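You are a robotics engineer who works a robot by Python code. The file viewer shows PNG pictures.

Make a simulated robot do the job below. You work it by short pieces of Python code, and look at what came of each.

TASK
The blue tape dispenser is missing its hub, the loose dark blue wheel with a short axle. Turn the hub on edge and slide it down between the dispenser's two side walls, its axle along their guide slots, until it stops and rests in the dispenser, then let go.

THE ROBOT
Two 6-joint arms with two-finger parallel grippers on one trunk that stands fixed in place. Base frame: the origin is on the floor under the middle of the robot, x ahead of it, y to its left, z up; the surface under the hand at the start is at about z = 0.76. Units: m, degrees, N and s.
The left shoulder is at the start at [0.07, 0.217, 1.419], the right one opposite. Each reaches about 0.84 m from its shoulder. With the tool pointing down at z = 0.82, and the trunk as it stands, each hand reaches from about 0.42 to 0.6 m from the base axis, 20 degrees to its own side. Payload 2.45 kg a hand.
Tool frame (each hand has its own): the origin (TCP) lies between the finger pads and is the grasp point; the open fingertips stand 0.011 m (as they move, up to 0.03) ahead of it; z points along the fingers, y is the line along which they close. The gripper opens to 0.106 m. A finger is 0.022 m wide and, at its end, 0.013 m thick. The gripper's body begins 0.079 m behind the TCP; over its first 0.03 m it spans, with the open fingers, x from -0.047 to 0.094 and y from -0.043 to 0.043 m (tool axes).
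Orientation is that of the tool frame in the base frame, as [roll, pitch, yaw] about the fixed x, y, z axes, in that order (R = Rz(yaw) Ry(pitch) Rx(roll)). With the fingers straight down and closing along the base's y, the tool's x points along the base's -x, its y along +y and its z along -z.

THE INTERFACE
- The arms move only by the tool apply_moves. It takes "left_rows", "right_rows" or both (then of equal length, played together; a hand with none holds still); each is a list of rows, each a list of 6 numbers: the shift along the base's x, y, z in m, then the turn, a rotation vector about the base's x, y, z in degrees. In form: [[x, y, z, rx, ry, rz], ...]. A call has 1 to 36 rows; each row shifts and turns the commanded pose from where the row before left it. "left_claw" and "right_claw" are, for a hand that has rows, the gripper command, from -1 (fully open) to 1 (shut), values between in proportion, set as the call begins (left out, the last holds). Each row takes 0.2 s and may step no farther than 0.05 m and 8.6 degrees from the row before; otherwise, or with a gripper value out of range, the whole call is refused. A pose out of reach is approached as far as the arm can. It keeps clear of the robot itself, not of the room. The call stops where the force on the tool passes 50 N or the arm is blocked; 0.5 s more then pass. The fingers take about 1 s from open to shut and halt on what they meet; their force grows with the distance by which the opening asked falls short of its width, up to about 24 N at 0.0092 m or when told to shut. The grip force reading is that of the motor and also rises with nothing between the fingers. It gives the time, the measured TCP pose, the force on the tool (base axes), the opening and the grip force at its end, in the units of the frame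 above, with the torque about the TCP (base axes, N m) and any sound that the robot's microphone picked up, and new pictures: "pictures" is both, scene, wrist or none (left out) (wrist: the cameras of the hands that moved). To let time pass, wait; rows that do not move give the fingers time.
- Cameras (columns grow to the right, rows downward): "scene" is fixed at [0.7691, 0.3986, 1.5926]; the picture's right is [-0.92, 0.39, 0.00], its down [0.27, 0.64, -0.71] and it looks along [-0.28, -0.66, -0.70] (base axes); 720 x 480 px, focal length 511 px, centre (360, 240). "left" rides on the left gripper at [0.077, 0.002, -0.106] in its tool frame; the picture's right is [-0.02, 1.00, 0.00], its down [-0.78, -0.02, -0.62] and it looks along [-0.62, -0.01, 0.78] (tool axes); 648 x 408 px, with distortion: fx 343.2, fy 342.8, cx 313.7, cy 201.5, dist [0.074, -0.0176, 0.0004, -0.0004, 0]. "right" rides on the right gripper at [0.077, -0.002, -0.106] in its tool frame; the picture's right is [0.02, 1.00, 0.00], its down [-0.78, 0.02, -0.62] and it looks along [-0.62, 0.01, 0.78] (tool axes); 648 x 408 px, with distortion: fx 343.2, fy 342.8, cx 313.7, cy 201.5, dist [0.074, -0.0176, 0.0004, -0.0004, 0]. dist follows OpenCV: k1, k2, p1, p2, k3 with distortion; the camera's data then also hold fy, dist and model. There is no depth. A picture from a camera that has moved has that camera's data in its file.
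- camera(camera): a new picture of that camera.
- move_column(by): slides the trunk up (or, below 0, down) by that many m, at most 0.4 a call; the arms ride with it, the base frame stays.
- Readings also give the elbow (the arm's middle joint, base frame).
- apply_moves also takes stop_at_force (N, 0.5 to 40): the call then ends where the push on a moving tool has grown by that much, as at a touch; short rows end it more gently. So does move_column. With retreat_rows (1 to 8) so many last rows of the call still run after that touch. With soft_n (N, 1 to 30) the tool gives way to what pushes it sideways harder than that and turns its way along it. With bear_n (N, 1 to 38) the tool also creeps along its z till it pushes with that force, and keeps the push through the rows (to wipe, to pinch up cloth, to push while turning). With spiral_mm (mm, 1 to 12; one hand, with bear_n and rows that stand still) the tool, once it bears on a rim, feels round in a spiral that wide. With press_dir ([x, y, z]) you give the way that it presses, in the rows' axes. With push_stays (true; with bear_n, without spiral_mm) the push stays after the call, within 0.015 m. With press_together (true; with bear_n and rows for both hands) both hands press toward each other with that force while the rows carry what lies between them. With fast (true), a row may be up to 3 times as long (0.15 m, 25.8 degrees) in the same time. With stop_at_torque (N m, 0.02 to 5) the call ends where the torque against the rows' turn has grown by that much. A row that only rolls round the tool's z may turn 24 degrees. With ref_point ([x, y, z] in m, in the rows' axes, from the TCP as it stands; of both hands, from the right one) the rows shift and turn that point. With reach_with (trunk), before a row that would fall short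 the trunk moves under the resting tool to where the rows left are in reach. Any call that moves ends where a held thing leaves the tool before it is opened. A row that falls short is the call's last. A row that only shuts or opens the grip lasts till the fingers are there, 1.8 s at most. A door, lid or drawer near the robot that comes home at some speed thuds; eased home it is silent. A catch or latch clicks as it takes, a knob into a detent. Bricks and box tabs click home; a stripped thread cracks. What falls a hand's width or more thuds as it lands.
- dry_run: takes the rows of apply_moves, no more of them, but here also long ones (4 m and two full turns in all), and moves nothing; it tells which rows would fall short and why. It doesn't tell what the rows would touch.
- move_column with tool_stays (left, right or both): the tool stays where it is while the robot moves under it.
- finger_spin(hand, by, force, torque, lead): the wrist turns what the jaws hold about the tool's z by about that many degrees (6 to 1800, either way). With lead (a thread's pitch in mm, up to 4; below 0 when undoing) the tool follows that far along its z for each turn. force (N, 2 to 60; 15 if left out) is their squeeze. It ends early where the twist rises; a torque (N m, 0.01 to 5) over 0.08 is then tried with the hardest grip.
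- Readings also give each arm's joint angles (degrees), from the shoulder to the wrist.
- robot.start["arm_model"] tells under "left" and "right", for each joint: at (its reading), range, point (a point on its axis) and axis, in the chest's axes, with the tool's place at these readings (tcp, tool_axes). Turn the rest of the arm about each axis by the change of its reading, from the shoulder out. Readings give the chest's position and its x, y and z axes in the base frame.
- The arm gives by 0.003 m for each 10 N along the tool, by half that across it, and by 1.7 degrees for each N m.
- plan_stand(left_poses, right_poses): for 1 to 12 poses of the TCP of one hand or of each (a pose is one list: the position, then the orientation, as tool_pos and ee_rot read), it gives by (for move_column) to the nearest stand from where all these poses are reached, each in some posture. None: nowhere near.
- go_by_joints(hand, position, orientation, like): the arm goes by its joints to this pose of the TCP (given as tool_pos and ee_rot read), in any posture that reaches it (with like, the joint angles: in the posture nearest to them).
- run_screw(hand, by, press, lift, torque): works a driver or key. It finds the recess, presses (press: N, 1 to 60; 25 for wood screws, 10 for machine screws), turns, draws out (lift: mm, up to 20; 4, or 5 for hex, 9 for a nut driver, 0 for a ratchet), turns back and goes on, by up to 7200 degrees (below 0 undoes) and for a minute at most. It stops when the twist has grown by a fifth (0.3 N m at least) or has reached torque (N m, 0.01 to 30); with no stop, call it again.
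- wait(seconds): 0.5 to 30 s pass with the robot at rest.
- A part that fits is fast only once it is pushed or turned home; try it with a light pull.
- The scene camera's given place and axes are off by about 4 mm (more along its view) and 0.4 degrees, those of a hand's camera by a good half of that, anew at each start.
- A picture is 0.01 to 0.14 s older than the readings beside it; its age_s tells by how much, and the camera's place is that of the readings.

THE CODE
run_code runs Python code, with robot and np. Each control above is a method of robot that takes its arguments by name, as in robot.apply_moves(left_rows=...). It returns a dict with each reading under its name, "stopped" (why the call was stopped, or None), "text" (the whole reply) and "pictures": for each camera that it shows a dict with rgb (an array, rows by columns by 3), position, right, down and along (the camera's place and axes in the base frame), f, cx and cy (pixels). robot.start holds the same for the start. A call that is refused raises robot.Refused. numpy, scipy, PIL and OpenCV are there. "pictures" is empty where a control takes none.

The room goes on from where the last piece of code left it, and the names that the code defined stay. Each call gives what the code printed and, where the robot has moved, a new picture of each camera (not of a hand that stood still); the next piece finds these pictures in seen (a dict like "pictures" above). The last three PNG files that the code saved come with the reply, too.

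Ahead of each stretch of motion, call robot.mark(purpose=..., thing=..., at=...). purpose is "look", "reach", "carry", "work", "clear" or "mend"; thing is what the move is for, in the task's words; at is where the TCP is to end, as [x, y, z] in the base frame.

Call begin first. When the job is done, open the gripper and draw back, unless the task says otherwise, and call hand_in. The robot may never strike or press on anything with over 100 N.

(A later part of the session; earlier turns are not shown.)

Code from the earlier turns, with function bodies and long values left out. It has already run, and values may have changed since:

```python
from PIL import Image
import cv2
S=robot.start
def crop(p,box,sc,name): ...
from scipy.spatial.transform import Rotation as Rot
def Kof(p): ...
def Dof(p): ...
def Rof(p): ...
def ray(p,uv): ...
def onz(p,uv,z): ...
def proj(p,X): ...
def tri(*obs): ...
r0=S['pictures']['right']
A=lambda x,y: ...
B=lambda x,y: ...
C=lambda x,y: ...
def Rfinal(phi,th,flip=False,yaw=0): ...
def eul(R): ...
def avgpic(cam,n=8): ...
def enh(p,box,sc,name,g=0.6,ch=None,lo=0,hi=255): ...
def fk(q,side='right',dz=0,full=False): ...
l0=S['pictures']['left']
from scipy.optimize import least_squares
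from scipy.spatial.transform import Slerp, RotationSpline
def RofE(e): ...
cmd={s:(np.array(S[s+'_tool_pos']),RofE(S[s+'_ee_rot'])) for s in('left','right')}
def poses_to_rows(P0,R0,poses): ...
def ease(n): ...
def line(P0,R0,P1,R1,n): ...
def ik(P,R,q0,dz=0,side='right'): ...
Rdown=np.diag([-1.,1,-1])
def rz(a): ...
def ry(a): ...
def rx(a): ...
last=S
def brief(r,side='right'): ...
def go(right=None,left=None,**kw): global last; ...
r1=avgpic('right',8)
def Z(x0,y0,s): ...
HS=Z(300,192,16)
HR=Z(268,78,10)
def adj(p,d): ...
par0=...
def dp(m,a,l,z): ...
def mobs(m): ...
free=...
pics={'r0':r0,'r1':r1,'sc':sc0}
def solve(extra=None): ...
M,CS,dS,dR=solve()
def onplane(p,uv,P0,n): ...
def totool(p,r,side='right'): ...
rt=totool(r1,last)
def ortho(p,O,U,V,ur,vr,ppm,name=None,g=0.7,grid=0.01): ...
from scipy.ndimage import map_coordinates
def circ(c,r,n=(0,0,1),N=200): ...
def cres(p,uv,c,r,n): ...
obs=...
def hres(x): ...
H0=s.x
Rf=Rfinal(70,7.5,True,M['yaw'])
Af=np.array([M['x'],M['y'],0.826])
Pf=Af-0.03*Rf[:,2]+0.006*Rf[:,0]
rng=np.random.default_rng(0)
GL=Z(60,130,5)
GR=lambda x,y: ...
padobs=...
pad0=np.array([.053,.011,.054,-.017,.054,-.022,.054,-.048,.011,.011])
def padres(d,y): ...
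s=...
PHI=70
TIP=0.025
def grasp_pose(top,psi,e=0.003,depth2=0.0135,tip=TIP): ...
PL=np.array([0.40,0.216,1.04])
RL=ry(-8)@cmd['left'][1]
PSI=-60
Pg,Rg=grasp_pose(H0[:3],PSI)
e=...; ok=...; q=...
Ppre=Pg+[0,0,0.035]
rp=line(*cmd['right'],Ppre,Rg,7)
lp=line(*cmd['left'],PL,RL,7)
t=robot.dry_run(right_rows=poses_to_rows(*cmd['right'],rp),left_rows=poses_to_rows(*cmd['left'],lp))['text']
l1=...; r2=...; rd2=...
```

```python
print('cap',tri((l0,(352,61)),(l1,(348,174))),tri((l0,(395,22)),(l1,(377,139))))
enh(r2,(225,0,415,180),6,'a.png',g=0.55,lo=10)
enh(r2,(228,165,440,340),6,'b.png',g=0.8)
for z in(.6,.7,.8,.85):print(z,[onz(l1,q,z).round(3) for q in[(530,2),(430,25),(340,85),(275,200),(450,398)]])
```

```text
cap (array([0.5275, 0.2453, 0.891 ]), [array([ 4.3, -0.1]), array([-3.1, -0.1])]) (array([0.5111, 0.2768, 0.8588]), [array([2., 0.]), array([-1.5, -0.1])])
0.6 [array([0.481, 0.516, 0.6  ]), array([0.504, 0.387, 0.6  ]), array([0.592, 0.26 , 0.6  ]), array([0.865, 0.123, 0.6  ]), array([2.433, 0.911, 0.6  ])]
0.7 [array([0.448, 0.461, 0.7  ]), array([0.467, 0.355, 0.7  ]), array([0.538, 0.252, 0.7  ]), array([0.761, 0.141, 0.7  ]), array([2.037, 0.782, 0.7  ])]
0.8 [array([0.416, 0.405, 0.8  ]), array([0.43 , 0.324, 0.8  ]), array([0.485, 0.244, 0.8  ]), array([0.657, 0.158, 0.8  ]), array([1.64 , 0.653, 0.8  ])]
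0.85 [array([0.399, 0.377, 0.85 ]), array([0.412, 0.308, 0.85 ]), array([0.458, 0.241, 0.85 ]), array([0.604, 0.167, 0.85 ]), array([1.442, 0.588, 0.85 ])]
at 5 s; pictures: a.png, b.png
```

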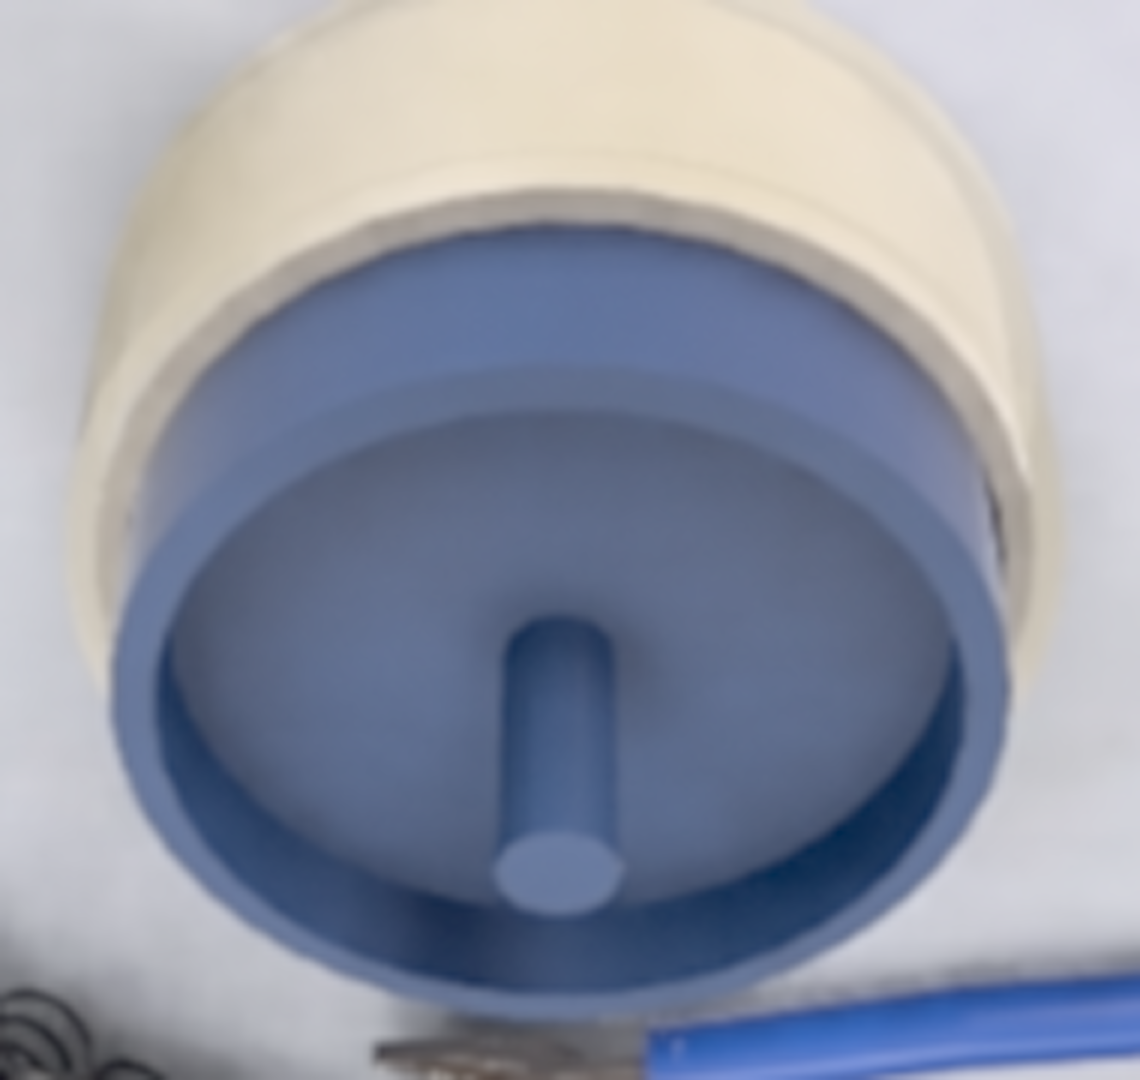

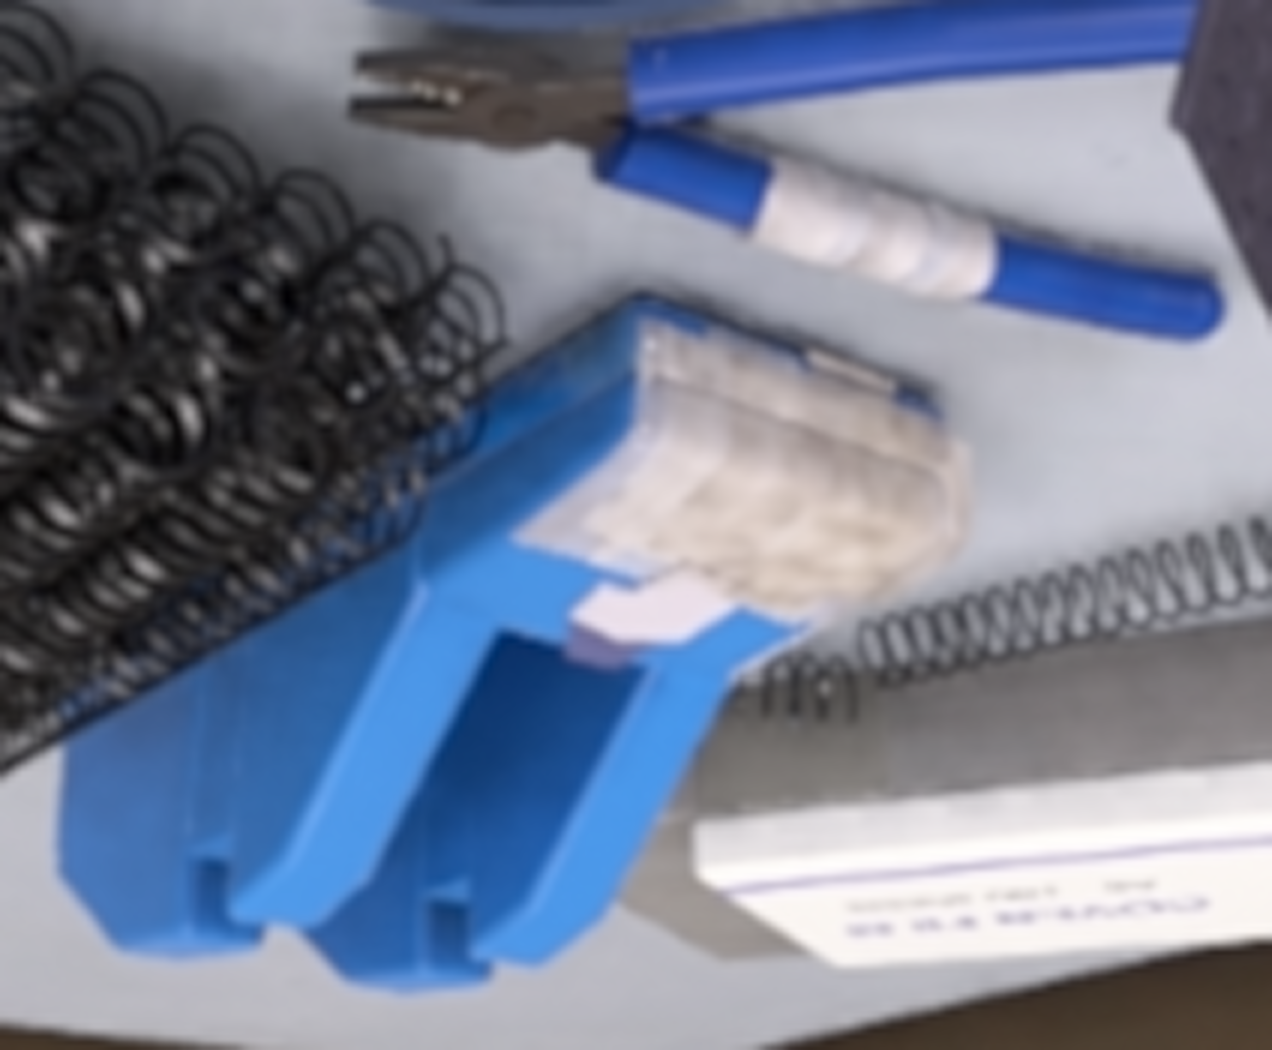

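```python
capobs=[(l1,q) for q in[(339,160),(348,175),(365,178),(395,161),(414,130),(412,108),(397,101),(370,110),(348,135)]]+[(l0,q) for q in[(345,50),(352,61),(375,59),(405,41),(430,14),(374,3),(355,25)]]
def fr(x):
    n=np.array([np.cos(x[3])*np.cos(x[4]),np.sin(x[3])*np.cos(x[4]),np.sin(x[4])]);cc=circ(x[:3],x[5],n,720)
    return [np.min(np.linalg.norm(proj(p,cc)-q,axis=1)) for p,q in capobs]
s=least_squares(fr,[.511,.277,.859,np.radians(225),0,.04],x_scale=[.01,.01,.01,.1,.1,.01]);x=s.x
n=np.array([np.cos(x[3])*np.cos(x[4]),np.sin(x[3])*np.cos(x[4]),np.sin(x[4])]);print(x,n,np.std(s.fun))
for P in([.41,.29,.76],[.41,.29,.86],[.41,.29,1.0],[.44,.26,.86]):print(P,(np.array(P)-x[:3])@n)
H2=Z(225,0,6);D2=Z(228,165,6)
pics['r2']=r2
def extra(m):
    g,W,s,zt=m['g'],m['W'],m['s'],m['zt']
    return [('r2',dp(m,*P),D2(*q)) for P,q in[((-W,s,zt),(230,915)),((g,s,zt),(468,955)),((W,s,zt),(538,968)),((-g,-s,zt),(262,946)),((W,-s,zt),(490,982)),
      ((-g,m['lk'],m['zk']),(368,882)),((W,m['lk'],m['zk']),(602,915)),((-g,m['le'],m['ze']),(497,629)),((W,m['le'],m['ze']),(730,672)),((-W,-m['lb'],m['zbk']),(56,872))]]
free[0]['r2']=D2(510,540);free[1]['r2']=D2(602,583);free[2]['r2']=D2(688,643);free[3]['r2']=D2(1192,306)
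if len(free)==7: del free[4:6]
obs['top']+=[('r2',H2(*q)) for q in[(570,362),(110,700),(1010,705),(560,1023),(200,895),(330,980),(780,977),(930,872),(380,396),(750,398)]]
obs['in']+=[('r2',H2(*q)) for q in[(565,408),(154,705),(966,705),(560,994),(350,457),(770,459),(300,925),(830,920)]]
obs['web']+=[('r2',H2(*q)) for q in[(250,790),(400,884),(720,890),(870,798)]]
obs['bot']+=[('r2',H2(*q)) for q in[(575,222),(400,252),(750,250),(260,322),(890,330)]]
obs['rollt']+=[('r2',H2(*q)) for q in[(570,148),(70,540),(1064,540)]]
obs['rollb']+=[('r2',H2(*q)) for q in[(250,62),(900,70)]]
def hres(x,cs):
    c=x[:3];n=np.array([x[3],x[4],1]);n/=np.linalg.norm(n);R,Ri,dw,db,da,Rr,hr=x[5:];r=[]
    for key,(cc,rr) in {'top':(c,R),'in':(c,Ri),'web':(c-dw*n,Ri),'bot':(c-db*n,R+.0005),'rollt':(c-db*n,Rr),'rollb':(c-(db+hr)*n,Rr)}.items():
        for k,uv in obs[key]: r.append(cres(cs[k],uv,cc,rr,n)/{'r0':.0005,'sc':.0012,'r2':.00025}[k]/(2.5 if key[0] in 'rb' else 1))
    r+=list((proj(cs['r0'],c+da*n)[0]-HR(450,643))/.4)+list((proj(cs['sc'],c+da*n)[0]-HS(414,236))/.4)+list((proj(cs['r2'],c+da*n)[0]-H2(560,873))/.4)
    r+=list((proj(cs['r0'],c-dw*n)[0]-HR(448,535))/.8)+list((proj(cs['sc'],c-dw*n)[0]-HS(422,362))/.5)+list((proj(cs['r2'],c-dw*n)[0]-H2(560,656))/.8)+[x[3]/.02,x[4]/.02]
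    return np.array(r)
def solve2(extra):
    keys=list(par0);nk=len(keys);X0=[tri(*[(pics[k],v) for k,v in f.items()])[0] for f in free];hk=[k for k in pics if k!='sc']
    def un(x):
        i=np.cumsum([6,6,nk,12,10,3*len(free)]);a=np.split(x,i);j=a[6].reshape(-1,6)
        cs={k:adj(pics[k],a[1]+j[n]) for n,k in enumerate(hk)};cs['sc']=adj(pics['sc'],a[0])
        return a,dict(zip(keys,a[2])),cs,j
    def f(x):
        a,m,cs,j=un(x);r=[x[:3]/np.array([.003,.003,.006]),x[3:6]/np.radians(.3),x[6:9]/.0016,x[9:12]/np.radians(.18),(j/np.array([.0004]*3+[np.radians(.06)]*3)).ravel(),hres(a[3],cs),padres(a[1],a[4])]
        for k,P,uv in mobs(m)+extra(m): r.append((proj(cs[k],P)[0]-uv)/.5)
        for P,fo in zip(a[5].reshape(-1,3),free):
            for k,uv in fo.items(): r.append((proj(cs[k],P)[0]-uv)/.5)
        return np.concatenate(r)
    s=least_squares(f,np.r_[dS,dR,[M[k] for k in keys],H0,pad0,np.ravel(X0),np.zeros(6*len(hk))],x_scale='jac',loss='soft_l1',max_nfev=40)
    a,m,cs,j=un(s.x);sd=np.sqrt(np.diag(np.linalg.inv(s.jac.T@s.jac)))
    print('rms',np.sqrt(np.mean(s.fun**2)),'max',np.abs(s.fun).max());print(s.x[:3]*1e3,np.degrees(s.x[3:6]),s.x[6:9]*1e3,np.degrees(s.x[9:12]))
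    print({k:(round(v,4),round(d,4)) for (k,v),d in zip(m.items(),sd[12:])});print('hub',a[3],sd[12+nk:24+nk])
    return m,cs,a[0],a[1],a[3]
M,CS,dS,dR,H0=solve2(extra)
zz=H0[2]+H0[9];print('axle r',np.linalg.norm(onz(CS['r2'],H2(495,873),zz)-onz(CS['r2'],H2(625,873),zz))/2)
```

```text
[0.5025 0.2723 0.8708 3.8616 0.1232 0.0418] [-0.7461 -0.6544  0.1229] 0.7174228157701453
[0.41, 0.29, 0.76] 0.04381787991386272
[0.41, 0.29, 0.86] 0.05611028543202138
[0.41, 0.29, 1.0] 0.07331965315744352
[0.44, 0.26, 0.86] 0.05335848876193522
rms 0.9474054767316099 max 4.967465246019316
[-0.2766  0.1714  3.5317] [-0.0493  0.1666 -0.154 ] [-1.6802 -0.0219 -1.2217] [-0.0826 -0.0279  0.0506]
{'x': (0.6055, 0.0009), 'y': (-0.7198, 0.0011), 'yaw': (-4.2124, 0.2898), 'zt': (0.8349, 0.0011), 'g': (0.017, 0.0002), 'W': (0.0342, 0.0003), 's': (0.0084, 0.0002), 'zb': (0.8212, 0.0012), 'lk': (0.0274, 0.0004), 'zk': (0.8298, 0.0011), 'le': (0.0658, 0.0005), 'ze': (0.7948, 0.0012), 'lb': (0.069, 0.0008), 'zbk': (0.8116, 0.0015), 'lk2': (0.0387, 0.0008), 'zk2': (0.8322, 0.0013)}
hub [ 0.487  -0.4685  0.7978 -0.002   0.003   0.0367  0.0328  0.0105  0.0147
  0.0128  0.0423  0.0237] [0.0006 0.0006 0.0009 0.0054 0.0055 0.0002 0.0002 0.0003 0.0005 0.0003
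 0.0004 0.0015]
axle r 0.005189933247272387
at 5 s; pictures: none, as the robot has not moved
```

```python
Pg,Rg=grasp_pose(H0[:3],PSI)
HW=0.012
hubc=H0[:3]-[0,0,HW];ht=Rg.T@(hubc-Pg);print('hub in tool',ht,Pg)
Rf=Rfinal(PHI,7.5,True,M['yaw']);Af=np.array([M['x'],M['y'],M['zb']+.0052]);Pf=Af-Rf@ht;print(Pf)
def carry_path(P0,R0,P1,R1,ht,n=24,lift=0.035,zmid=0.90):
    h0=P0+R0@ht;h1=P1+R1@ht;out=[]
    pts=np.array([h0,h0+[0,0,0.11],h0+[0.0,-0.05,0.13],h1+[-0.03,0.04,0.03],h1])
    sl=Slerp([0,1],Rot.from_matrix([R0,R1]))
    w=np.ones(n);w[:4]=[0,0,0.25,0.7];w[-2:]=[0.7,0.3];rs=np.cumsum(w)/w.sum()
    w=np.ones(n);w[:2]=[0.45,0.9];w[-2:]=[0.8,0.4];ts=np.cumsum(w)/w.sum()
    from math import comb
    for t,r_ in zip(ts,rs):
        h=sum(comb(4,i)*t**i*(1-t)**(4-i)*pts[i] for i in range(5));R=sl(min(r_,1)).as_matrix();out.append((h-R@ht,R))
    return out
cp=carry_path(Pg,Rg,Pf+[0,0,.055],Rf,ht,22)
q=[8,43,0,103,26,-100,65]
for P,R in cp+[(Pf,Rf)]:
    q,e=ik(P,R,q,-.28);print((P+R@ht).round(3),q.round(),round(e,1),fk(q,dz=-.28,full=True)[2][[3,5]].round(3).tolist(),'cam',(P+R@[.094,0,-.1]).round(3))
rows=np.array(poses_to_rows(Pg,Rg,cp));print(np.linalg.norm(rows[:,:3],axis=1).max(),np.linalg.norm(rows[:,3:],axis=1).max())
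print(robot.plan_stand(right_poses=[P.tolist()+eul(R) for P,R in [(Pg,Rg),cp[3],cp[10],cp[-1],(Pf,Rf)]])['text'])
```

```text
hub in tool [-0.0061 -0.      0.0296] [ 0.479  -0.4547  0.8115]
[ 0.58   -0.7158  0.8422]
[ 0.487 -0.469  0.795] [   9.   45.    0.  105.   29. -102.   66.] 0.0 [[0.133, -0.428, 0.936], [0.442, -0.391, 1.025]] cam [ 0.418 -0.349  0.883]
[ 0.487 -0.47   0.812] [  11.   47.    0.  106.   31. -104.   66.] 0.0 [[0.136, -0.434, 0.944], [0.442, -0.392, 1.042]] cam [ 0.418 -0.35   0.9  ]
[ 0.487 -0.473  0.829] [  12.   50.    0.  106.   35. -104.   69.] 0.0 [[0.137, -0.445, 0.957], [0.441, -0.398, 1.06]] cam [ 0.42  -0.353  0.918]
[ 0.488 -0.477  0.844] [  11.   56.    0.  106.   43. -101.   75.] 0.0 [[0.131, -0.464, 0.981], [0.436, -0.413, 1.077]] cam [ 0.424 -0.359  0.937]
[ 0.49  -0.484  0.857] [  9.  65.   0. 106.  55. -94.  84.] 0.0 [[0.117, -0.487, 1.019], [0.429, -0.434, 1.091]] cam [ 0.43  -0.368  0.956]
[ 0.492 -0.492  0.868] [  3.  77.   0. 105.  67. -82.  92.] 0.0 [[0.102, -0.507, 1.073], [0.421, -0.455, 1.101]] cam [ 0.436 -0.379  0.973]
[ 0.495 -0.502  0.877] [ -5.  90.   0. 102.  80. -69.  97.] 4.3 [[0.099, -0.514, 1.136], [0.42, -0.477, 1.11]] cam [ 0.442 -0.393  0.988]
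[ 0.499 -0.513  0.885] [ -4.  90.   0.  98.  85. -67.  98.] 11.0 [[0.099, -0.514, 1.136], [0.422, -0.5, 1.116]] cam [ 0.448 -0.41   1.001]
[ 0.504 -0.526  0.891] [ -3.  90.   0.  93.  89. -65.  98.] 16.4 [[0.099, -0.514, 1.136], [0.422, -0.524, 1.119]] cam [ 0.455 -0.428  1.013]
[ 0.51  -0.541  0.896] [ -3.  90.   0.  89.  94. -63.  98.] 20.3 [[0.099, -0.514, 1.136], [0.42, -0.551, 1.119]] cam [ 0.462 -0.449  1.023]
[ 0.517 -0.557  0.9  ] [ -4.  90.   0.  84. 100. -59.  97.] 22.4 [[0.099, -0.514, 1.136], [0.416, -0.577, 1.116]] cam [ 0.469 -0.471  1.031]
[ 0.525 -0.574  0.902] [ -5.  90.   0.  79. 107. -56.  96.] 22.7 [[0.099, -0.514, 1.135], [0.409, -0.603, 1.109]] cam [ 0.476 -0.495  1.037]
[ 0.533 -0.592  0.903] [ -7.  90.   0.  75. 114. -51.  95.] 21.2 [[0.099, -0.514, 1.134], [0.401, -0.626, 1.098]] cam [ 0.482 -0.52   1.041]
[ 0.542 -0.61   0.904] [ -9.  90.   0.  71. 122. -46.  93.] 17.8 [[0.099, -0.514, 1.133], [0.391, -0.645, 1.085]] cam [ 0.489 -0.545  1.044]
[ 0.552 -0.628  0.903] [-12.  90.   0.  69. 131. -41.  91.] 12.7 [[0.098, -0.514, 1.132], [0.381, -0.659, 1.07]] cam [ 0.495 -0.57   1.046]
[ 0.561 -0.647  0.902] [-16.  90.   0.  67. 140. -36.  88.] 6.2 [[0.098, -0.514, 1.13], [0.373, -0.668, 1.054]] cam [ 0.501 -0.595  1.045]
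[ 0.571 -0.664  0.899] [-10.  84.   0.  65. 135. -34.  94.] 0.0 [[0.093, -0.513, 1.102], [0.367, -0.673, 1.038]] cam [ 0.507 -0.619  1.043]
[ 0.58  -0.681  0.896] [  1.  75.   0.  60. 123. -37. 100.] 0.0 [[0.101, -0.504, 1.063], [0.368, -0.683, 1.022]] cam [ 0.511 -0.641  1.04 ]
[ 0.589 -0.695  0.892] [  8.  70.   0.  56. 120. -36. 102.] 0.0 [[0.112, -0.496, 1.041], [0.37, -0.689, 1.006]] cam [ 0.515 -0.662  1.034]
[ 0.597 -0.708  0.888] [ 12.  66.   0.  52. 119. -34. 104.] 0.0 [[0.123, -0.489, 1.027], [0.373, -0.691, 0.989]] cam [ 0.517 -0.679  1.028]
[ 0.603 -0.716  0.884] [ 14.  64.   0.  50. 119. -33. 105.] 0.0 [[0.131, -0.484, 1.018], [0.376, -0.691, 0.976]] cam [ 0.519 -0.691  1.022]
[ 0.606 -0.72   0.881] [ 16.  63.   0.  48. 120. -32. 105.] 0.0 [[0.135, -0.481, 1.015], [0.377, -0.691, 0.971]] cam [ 0.519 -0.695  1.019]
[ 0.606 -0.72   0.826] [ 23.  56.   0.  36. 122. -36.  91.] 0.0 [[0.163, -0.462, 0.995], [0.377, -0.691, 0.916]] cam [ 0.519 -0.695  0.964]
0.020452624685964906 7.601590482888483
by: -0.5
at 5 s; pictures: scene
```

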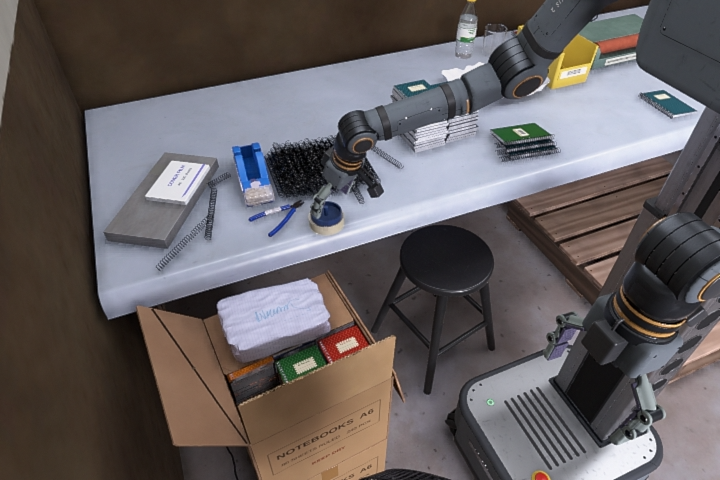

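```python
for nm,(P,R) in dict(g=(Pg,Rg),c3=cp[3],c10=cp[10],above=cp[-1],fin=(Pf,Rf)).items():
    print(nm,robot.plan_stand(right_poses=[P.tolist()+eul(R)])['text'])
DZ=-.28
qa,_=ik(Pg+[0,0,.035],Rg,[8,43,0,103,26,-100,65],DZ);qb,_=ik(Pf+[0,0,.05],Rf,[16,63,0,48,120,-32,105],DZ)
for t in np.linspace(0,1,11):
    P,R=fk(qa+(qb-qa)*t,dz=DZ);print((P+R@ht).round(3),R[:,2].round(2),R[:,0].round(2))
```

```text
g by: -0.2
c3 by: -0.1
c10 by: -0.1
above by: -0.4
fin by: -0.5
[ 0.487 -0.468  0.821] [ 0.17 -0.3  -0.94] [-0.47  0.81 -0.34]
[ 0.504 -0.464  0.801] [ 0.21 -0.16 -0.97] [-0.41  0.88 -0.23]
[ 0.521 -0.46   0.788] [ 0.26 -0.02 -0.97] [-0.32  0.94 -0.11]
[ 0.539 -0.461  0.782] [ 0.32  0.1  -0.94] [-0.2   0.98  0.04]
[ 0.558 -0.467  0.783] [ 0.41  0.2  -0.89] [-0.08  0.98  0.19]
[ 0.577 -0.483  0.791] [ 0.51  0.27 -0.82] [0.06 0.94 0.35]
[ 0.596 -0.508  0.804] [ 0.62  0.29 -0.73] [0.19 0.84 0.5 ]
[ 0.611 -0.546  0.821] [ 0.73  0.26 -0.63] [0.3  0.7  0.64]
[ 0.62  -0.595  0.839] [ 0.83  0.18 -0.52] [0.37 0.52 0.77]
[ 0.619 -0.653  0.859] [ 0.9   0.05 -0.43] [0.39 0.31 0.87]
[ 0.606 -0.72   0.876] [ 0.93 -0.11 -0.34] [0.35 0.1  0.93]
at 5 s; pictures: scene
```

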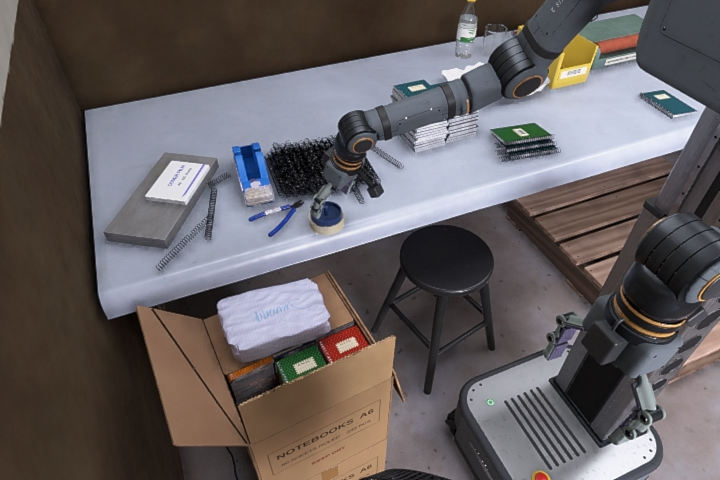

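```python
from math import comb
DZ=-.27
def carry_path(P0,R0,P1,R1,ht,n=22,bx=0.05,off=(0,0,0)):
    h0=P0+R0@ht;h1=P1+R1@ht;out=[]
    pts=np.array([h0,h0+[0,0,0.10],h0+[bx,-0.03,0.06],h1+[-0.01,0.07,0.012],h1])
    sl=Slerp([0,1],Rot.from_matrix([R0,R1]))
    w=np.ones(n);w[:4]=[0,0,0.25,0.7];w[-2:]=[0.7,0.3];rs=np.cumsum(w)/w.sum()
    w=np.ones(n);w[:2]=[0.4,0.85];w[-2:]=[0.8,0.4];ts=np.cumsum(w)/w.sum()
    for t,r_ in zip(ts,rs):
        h=sum(comb(4,i)*t**i*(1-t)**(4-i)*pts[i] for i in range(5))
        R=Rot.from_rotvec(np.array(off)*4*r_*(1-r_),degrees=True).as_matrix()@sl(min(r_,1)).as_matrix();out.append((h-R@ht,R))
    return out
for bx,off in[(.03,(0,0,0)),(.07,(0,0,0)),(.07,(0,8,0)),(.09,(0,5,0))]:
    cp=carry_path(Pg,Rg,Pf+[0,0,.055],Rf,ht,22,bx,off);q=[8,43,0,103,26,-100,65];Q=[];E=[]
    for P,R in cp: q,e=ik(P,R,q,DZ);Q.append(q);E.append(e)
    Q=np.array(Q);rows=np.array(poses_to_rows(Pg,Rg,cp))
    print(bx,off,'maxerr',round(max(E),1),'q2',Q[:,1].round(),'step',np.abs(np.diff(Q,axis=0)).max().round(1),np.linalg.norm(rows[:,3:],axis=1).max().round(1))
cp=carry_path(Pg,Rg,Pf+[0,0,.055],Rf,ht,22,.07,(0,8,0))
print(np.array([P+R@ht for P,R in cp]).round(3).tolist())
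up=np.array([0,0,-DZ])
print(robot.dry_run(right_rows=poses_to_rows(*cmd['right'],[(P+up,R) for P,R in [cmd['right'],(Pg,Rg)]+cp+[(Pf,Rf),(Pf-[0,0,.01],Rf)]]))['text'])
```

```text
0.03 (0, 0, 0) maxerr 9.4 q2 [44. 45. 48. 52. 59. 66. 74. 88. 90. 90. 90. 90. 90. 90. 90. 79. 74. 70.
 67. 64. 62. 61.] step 16.1 7.6
0.07 (0, 0, 0) maxerr 0.0 q2 [44. 45. 47. 51. 56. 61. 67. 71. 76. 80. 83. 84. 82. 80. 77. 74. 71. 68.
 66. 64. 62. 61.] step 8.2 7.6
0.07 (0, 8, 0) maxerr 0.0 q2 [44. 45. 47. 49. 52. 54. 57. 59. 61. 63. 65. 66. 68. 68. 69. 69. 68. 67.
 66. 64. 62. 61.] step 6.2 8.4
0.09 (0, 5, 0) maxerr 0.0 q2 [44. 45. 46. 49. 52. 55. 58. 60. 62. 64. 66. 68. 69. 69. 69. 69. 68. 67.
 66. 64. 62. 61.] step 6.5 8.1
[[0.487, -0.469, 0.793], [0.488, -0.469, 0.807], [0.492, -0.471, 0.821], [0.496, -0.474, 0.832], [0.502, -0.479, 0.84], [0.508, -0.485, 0.847], [0.516, -0.493, 0.852], [0.523, -0.503, 0.857], [0.531, -0.514, 0.86], [0.54, -0.527, 0.863], [0.548, -0.541, 0.866], [0.556, -0.557, 0.869], [0.564, -0.574, 0.871], [0.571, -0.592, 0.874], [0.578, -0.61, 0.876], [0.585, -0.629, 0.879], [0.59, -0.648, 0.881], [0.595, -0.667, 0.882], [0.599, -0.685, 0.883], [0.603, -0.702, 0.883], [0.605, -0.714, 0.882], [0.606, -0.72, 0.881]]
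every row is in reach
at 5 s; pictures: scene
```

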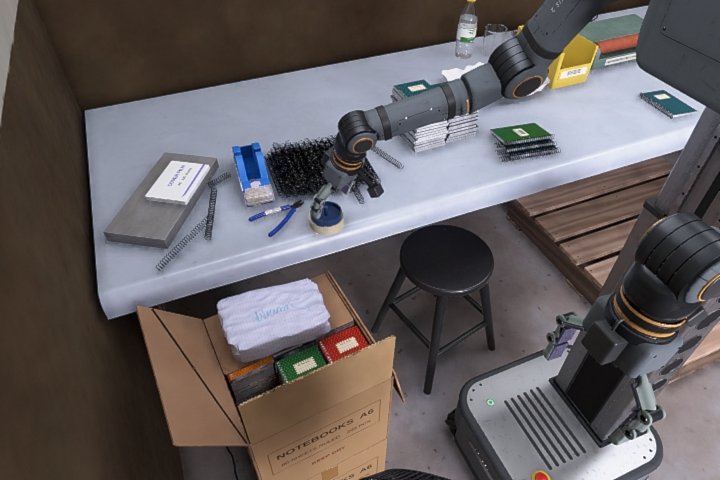

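```python
robot.mark(purpose='reach',thing='hub',at=Pg.tolist())
last=robot.move_column(by=DZ,tool_stays='right');print(last['text'])
r3=avgpic('right',8);rd3=last
def overlay(p,box,sc,curves,name,g=.6):
    a=enh(p,box,sc,None,g=g).copy()
    for X,col in curves:
        uv=(proj(p,X)+.5-np.array(box[:2]))*sc
        cv2.polylines(a,[(uv*16).astype(np.int32)],False,col,1,cv2.LINE_AA,4)
    Image.fromarray(a).save(name)
def hubcurves(top,n,H=None):
    H=H0 if H is None else H;n=np.array(n,float)
    return [(circ(top,H[5],n),(255,0,0)),(circ(top,H[6],n),(255,0,0)),(circ(top+H[9]*n,.0052,n),(255,255,0)),(circ(top-H[7]*n,.0052,n),(255,255,0))]
overlay(adj(r3,dR),(225,0,415,180),6,hubcurves(H0[:3],[0,0,1]),'a.png')
```

```text
clock: 9.4
left_tool_pos: [0.3991, 0.2158, 0.7727]
left_ee_rot: [179.9, 8.1, 180.0]
left_force: [-0.2, 0.2, 0.2]
left_wrist_torque: [-0.01, 0.03, -0.03]
left_opening: 0.1061
left_finger_force: 0.0
left_joint angles: [-5.2, -0.1, 0.0, 125.6, -0.1, -112.2, -0.1]
left_elbow: [0.0702, 0.2163, 0.8507]
right_tool_pos: [0.4774, -0.4535, 0.8466]
right_ee_rot: [-179.8, 20.2, 120.3]
right_force: [0.4, -0.1, 0.2]
right_wrist_torque: [0.0, 0.01, 0.0]
right_opening: 0.0927
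right_finger_force: 0.1
right_joint angles: [9.6, 47.6, 0.0, 106.9, 31.1, -103.7, 67.0]
right_elbow: [0.1314, -0.437, 0.955]
trunk travel left (down, up): [-0.621, 0.319]
chest position: [0.0031, -0.0016, 1.1487]
chest axes: [[1.0, 0.0, -0.0021], [0.0, 1.0, 0.001], [0.0021, -0.001, 1.0]]
noise 6.339562132991155
at 9 s; pictures: scene, left, a.png
```

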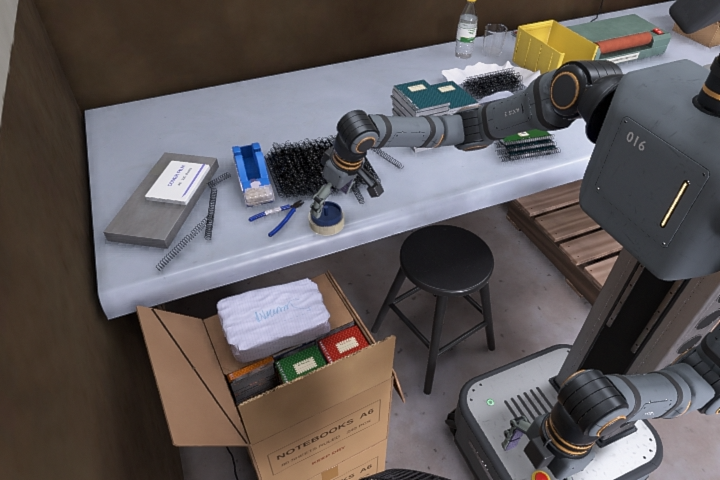

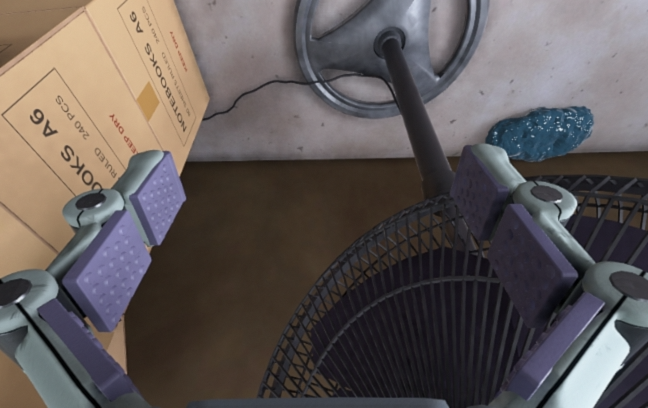

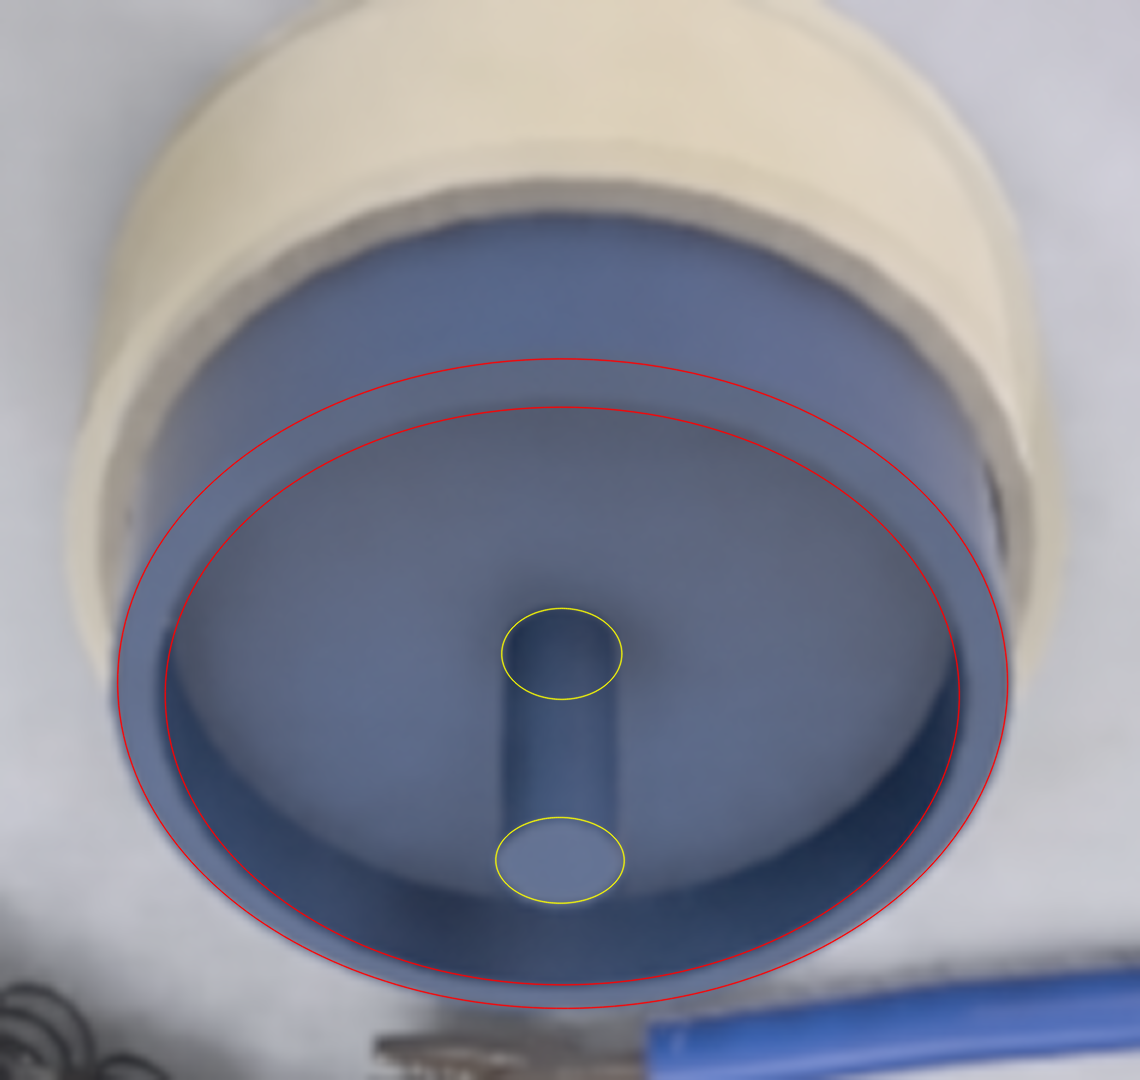

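```python
def fingerview(p,rd,yr=(.02,.08),name='a.png'):
    t=adj(totool(p,rd),dR)
    a=ortho(t,[0.0107,0,0],[0,1,0],[0,0,1],(-yr[1],-yr[0]),(-.085,.04),8000)
    b=ortho(t,[0.0107,0,0],[0,1,0],[0,0,1],yr,(-.085,.04),8000)
    Image.fromarray(np.hstack([a,b])).save(name)
fingerview(r3,rd3)
def blob(p,uv,r=22):
    g=np.asarray(p['rgb'],np.float32)[...,1];x,y=uv;x0=max(x-r,0);w=g[y-r:y+r,x0:x+r]
    th=(g[y,x]+np.percentile(w,70))/2;m=cv2.morphologyEx((w<th).astype(np.uint8),cv2.MORPH_OPEN,np.ones((4,4),np.uint8),anchor=(-1,-1))
    m=cv2.morphologyEx((w<th).astype(np.uint8),cv2.MORPH_OPEN,cv2.getStructuringElement(cv2.MORPH_ELLIPSE,(5,5)))
    n,l=cv2.connectedComponents(m);ys,xs=np.nonzero(l==l[r,x-x0]);return (xs.mean()+x0,ys.mean()+y-r)
tc=adj(rt,dR)
for p,uvs in((r1,[(103,188),(531,195)]),(r3,[(134,176),(499,182)])):
    print([onplane(tc,blob(p,uv),np.array([.012,0,0]),np.array([1.,0,0])) for uv in uvs])
```

```text
[array([ 0.012 , -0.0656, -0.0192]), array([ 0.012 ,  0.0653, -0.0194])]
[array([ 0.012 , -0.059 , -0.0125]), array([ 0.012 ,  0.0589, -0.0126])]
at 9 s; pictures: a.png
```

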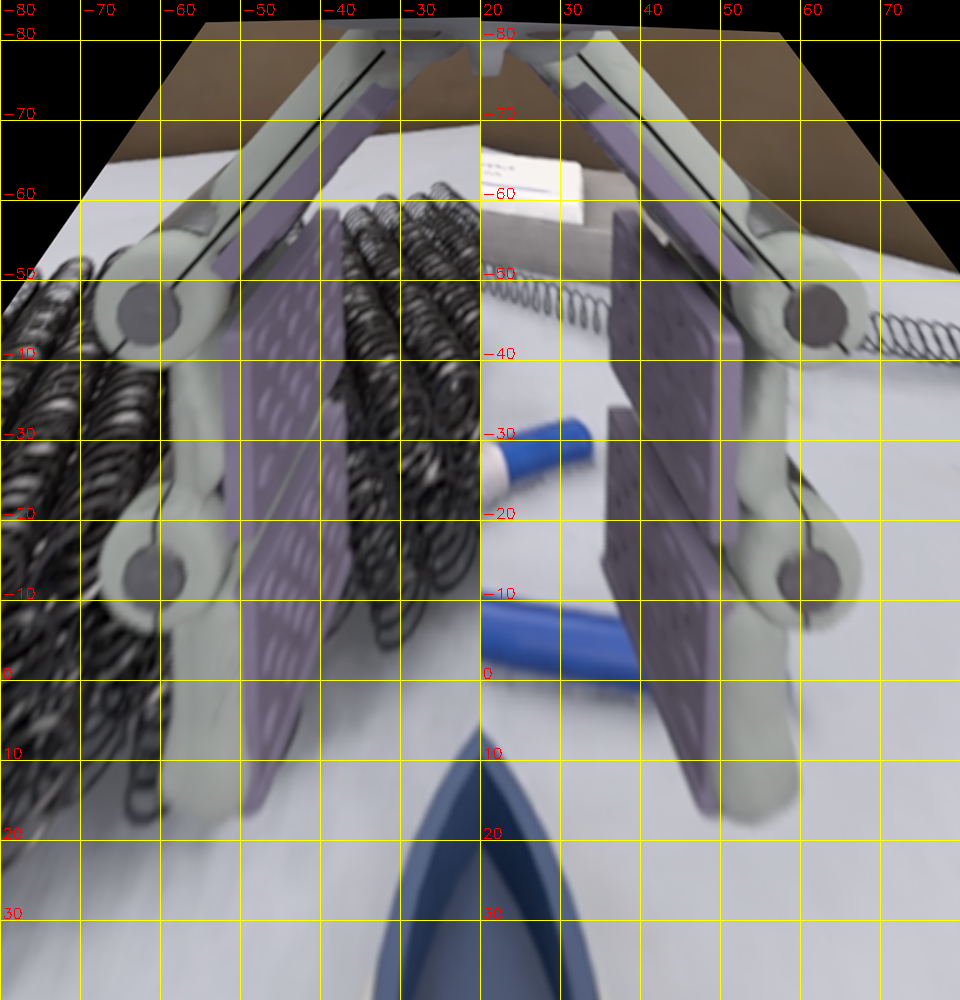

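```python
cmd['right']=(np.array(last['right_tool_pos']),cmd['right'][1])
Pg,Rg=grasp_pose(H0[:3],PSI,e=0.0035,depth2=0.0135,tip=0.0247)
robot.mark(purpose='reach',thing='hub',at=Pg.tolist())
go(right=line(*cmd['right'],Pg,Rg,4),right_claw=-0.6);print(Pg,eul(Rg))
r4=avgpic('right',8);rd4=last
overlay(adj(r4,dR),(160,40,470,270),4,hubcurves(H0[:3],[0,0,1]),'a.png')
```

```text
clock: 10.8
left_tool_pos: [0.3973, 0.2149, 0.7721]
left_ee_rot: [179.9, 8.1, 180.0]
left_force: [0.9, -0.1, -0.4]
left_wrist_torque: [-0.01, -0.01, 0.03]
left_opening: 0.1061
left_finger_force: 0.0
left_joint angles: [-5.3, -0.3, 0.0, 125.6, -0.4, -112.1, -0.3]
left_elbow: [0.0735, 0.218, 0.8497]
right_tool_pos: [0.4794, -0.4561, 0.8115]
right_ee_rot: [-179.8, 20.1, 120.3]
right_force: [0.9, 0.1, -0.1]
right_wrist_torque: [0.0, 0.01, 0.0]
right_opening: 0.085
right_finger_force: 0.0
right_joint angles: [7.3, 44.3, 0.0, 103.7, 27.1, -99.4, 65.2]
right_elbow: [0.1255, -0.4256, 0.945]
right joints allow a turn about the tool's z of: [100.0, -230.0]
trunk travel left (down, up): [-0.621, 0.319]
chest position: [0.003, -0.0016, 1.1487]
chest axes: [[1.0, 0.0, -0.0021], [0.0, 1.0, 0.0009], [0.0021, -0.0009, 1.0]]
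[ 0.4793 -0.4552  0.8112] [180.0, 20.000000000000004, 120.00000000000001]
noise 5.596418578433914
at 11 s; pictures: scene, right, a.png
```

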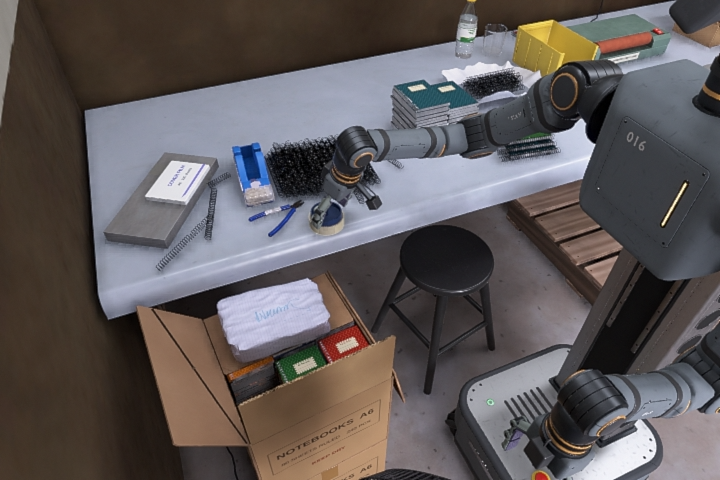

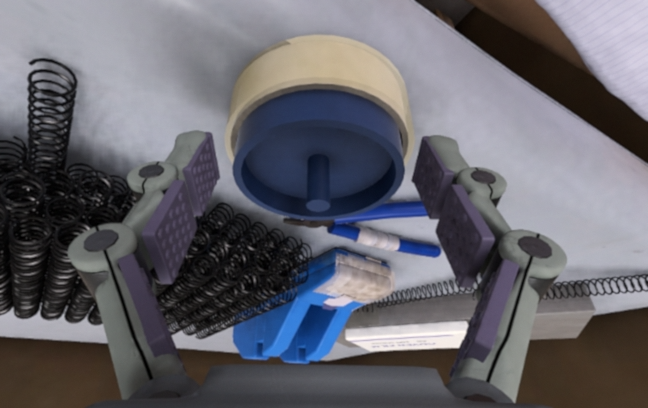

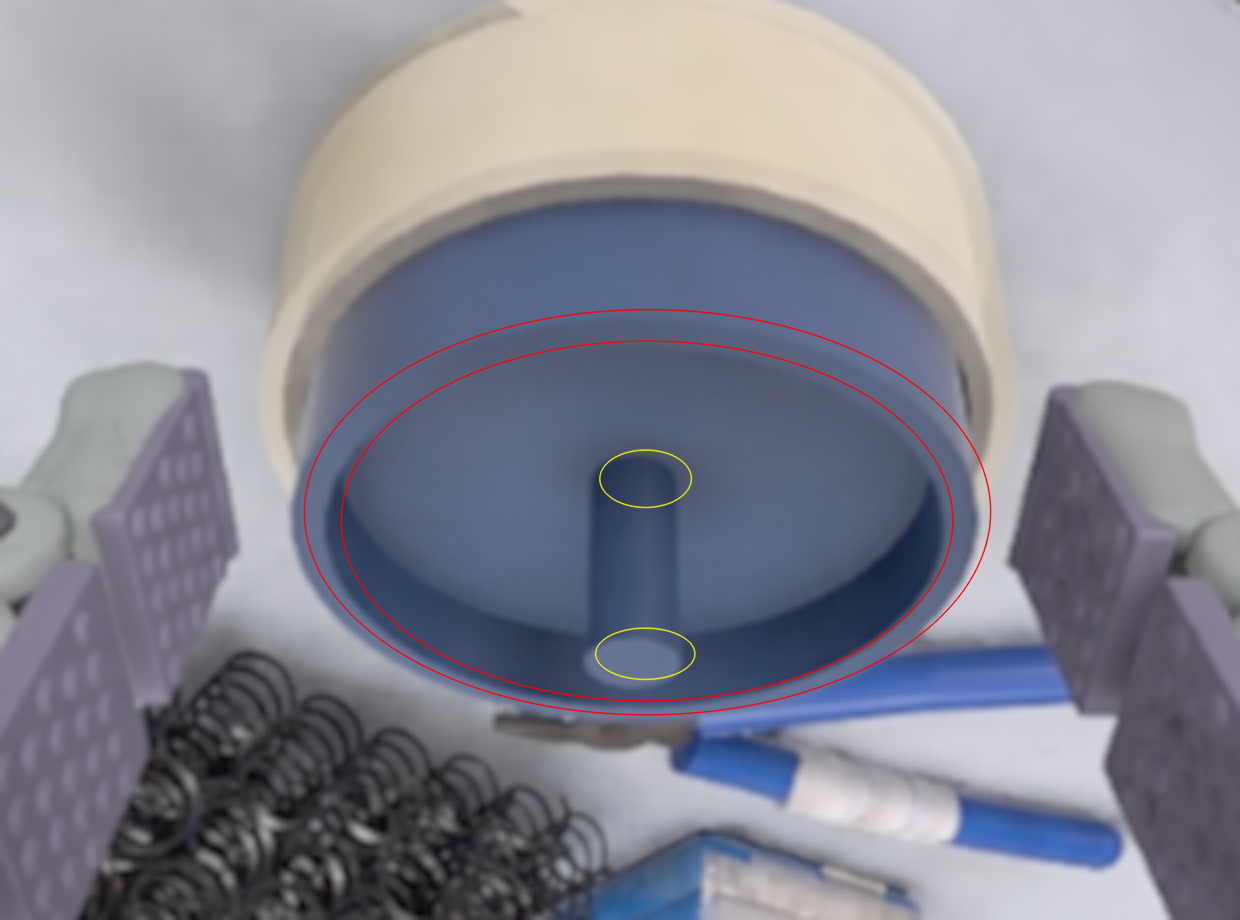

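```python
from scipy.ndimage import gaussian_filter
def edge_pts(img,uv,rng=3,thr=1.2):
    t=np.gradient(uv,axis=0);n=np.c_[t[:,1],-t[:,0]];n/=np.linalg.norm(n,axis=1)[:,None]
    s=np.arange(-rng,rng+.01,.1);Q=uv[:,None]+s[None,:,None]*n[:,None]
    v=np.stack([map_coordinates(img[...,c],[Q[...,1],Q[...,0]],order=3) for c in range(3)],-1)
    g=np.linalg.norm(np.gradient(v,.1,axis=1),axis=-1);k=g.argmax(1)
    ok=(k>0)&(k<len(s)-1)&(g.max(1)>thr)
    return uv+s[k][:,None]*n,n,ok,g.max(1)
HD=dict(R=0.037,Ri=0.0333,da=0.0129,ra=0.005,dw=0.0105)
def fit_hub(p,top,n,fixn=None,freeshape=False):
    t=dict(tc);t['rgb']=p['rgb'];img=gaussian_filter(np.asarray(p['rgb'],float),(.5,.5,0))
    n0=np.array(n,float);e1=np.cross(n0,[0,1,0]);e1/=np.linalg.norm(e1);e2=np.cross(n0,e1)
    sh0=np.array([HD['Ri'],HD['da'],HD['ra']])
    def model(x):
        nn=n0+x[3]*e1+x[4]*e2;nn/=np.linalg.norm(nn)
        return nn,[circ(x[:3],HD['R'],nn,90),circ(x[:3],x[5],nn,90),circ(x[:3]+x[6]*nn,x[7],nn,30)]
    x=np.r_[top,0,0,sh0]
    for rg in(2.2,1.6,1.3):
        E=[edge_pts(img,proj(t,X),rg) for X in model(x)[1]]
        def f(x):
            r=[(((proj(t,X)-q)*nn).sum(1))[ok]/.4 for X,(q,nn,ok,g) in zip(model(x)[1],E)]
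            r.append((x[5:]-sh0)/(.002 if freeshape else .00001))
            if fixn:r.append(x[3:5]/fixn)
            return np.concatenate(r)
        s=least_squares(f,x,x_scale='jac',loss='soft_l1');x=s.x
    nn,cs=model(x);overlay(t,(160,40,470,270),4,[(c,(255,0,0)) for c in cs],'a.png')
    print('top',x[:3],'n',nn,'shape',x[5:],'rms',np.std(s.fun).round(2),len(s.fun));return x[:3],nn
R4=RofE(rd4['right_ee_rot']);n4=R4.T@[0,0,1]
top0=R4.T@(H0[:3]-np.array(rd4['right_tool_pos']))-0.0013*tc['right']+0.0009*tc['down']
top4,n4=fit_hub(r4,top0,n4,fixn=.001,freeshape=True)
def gripinfo(top,n,tip=.0247):
    u=np.array([0,0,1.])-n[2]*n;u/=np.linalg.norm(u)
    for nm,x in(('C1',-.011),('C2',.011)):
        d=np.array([x,0,tip])-top;print(nm,'beyond diameter',round(d@u,4),'depth',round(-d@n,4))
gripinfo(top4,n4)
```

```text
top [-0.0084 -0.0001  0.0156] n [-0.3533  0.0231 -0.9352] shape [0.0335 0.012  0.0049] rms 2.49 169
C1 beyond diameter 0.0056 depth 0.0076
C2 beyond diameter -0.0149 depth 0.0154
at 11 s; pictures: a.png
```

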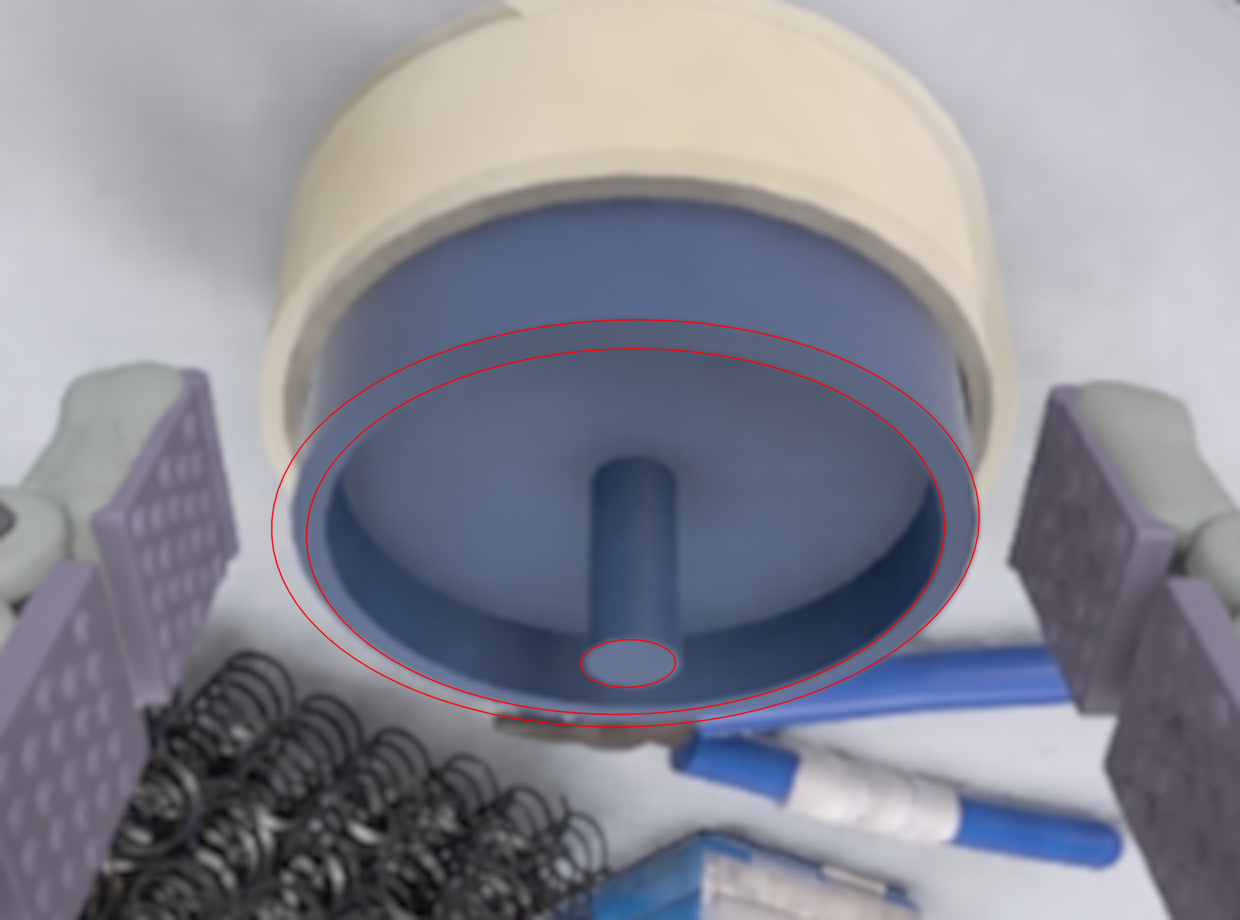

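```python
for p,rd in((r0,S),(r2,rd2),(r3,rd3),(r4,rd4)):
    t=totool(p,rd);print(t['position'],t['along'])
print(rt['position'],tc['position'])
def edge_pts(img,uv,rng=3,thr=1.0):
    t=np.gradient(uv,axis=0);n=np.c_[t[:,1],-t[:,0]];n/=np.linalg.norm(n,axis=1)[:,None]
    if ((uv-uv.mean(0))*n).sum()<0:n=-n
    s=np.arange(-rng,rng+.01,.1);Q=uv[:,None]+s[None,:,None]*n[:,None]
    v=map_coordinates(img.mean(-1),[Q[...,1],Q[...,0]],order=3)
    g=np.gradient(v,.1,axis=1)
    if len(uv)<40:g=-g
    k=g.argmax(1);ok=(k>0)&(k<len(s)-1)&(g.max(1)>thr)
    return uv+s[k][:,None]*n,n,ok,g.max(1)
n4=R4.T@[0,0,1];top0=R4.T@(H0[:3]-np.array(rd4['right_tool_pos']));print(top0,n4)
top4,n4=fit_hub(r4,top0,n4,fixn=.001,freeshape=True);gripinfo(top4,n4)
```

```text
[ 0.0757 -0.0005 -0.1056] [-0.6221  0.0153  0.7828]
[ 0.076  -0.0008 -0.1039] [-0.623   0.0131  0.7821]
[ 0.0767 -0.0009 -0.1077] [-0.6209  0.0122  0.7838]
[ 0.0761 -0.0027 -0.1056] [-0.6213  0.0131  0.7835]
[ 0.0758 -0.0011 -0.1046] [ 0.0765 -0.0028 -0.1056]
[-0.0089  0.0004  0.0179] [-0.3437 -0.0033 -0.9391]
top [-0.0103  0.0009  0.0193] n [-0.3457 -0.0036 -0.9383] shape [0.0335 0.0132 0.0051] rms 0.43 189
C1 beyond diameter 0.0025 depth 0.0048
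C2 beyond diameter -0.0181 depth 0.0124
at 11 s; pictures: a.png
```

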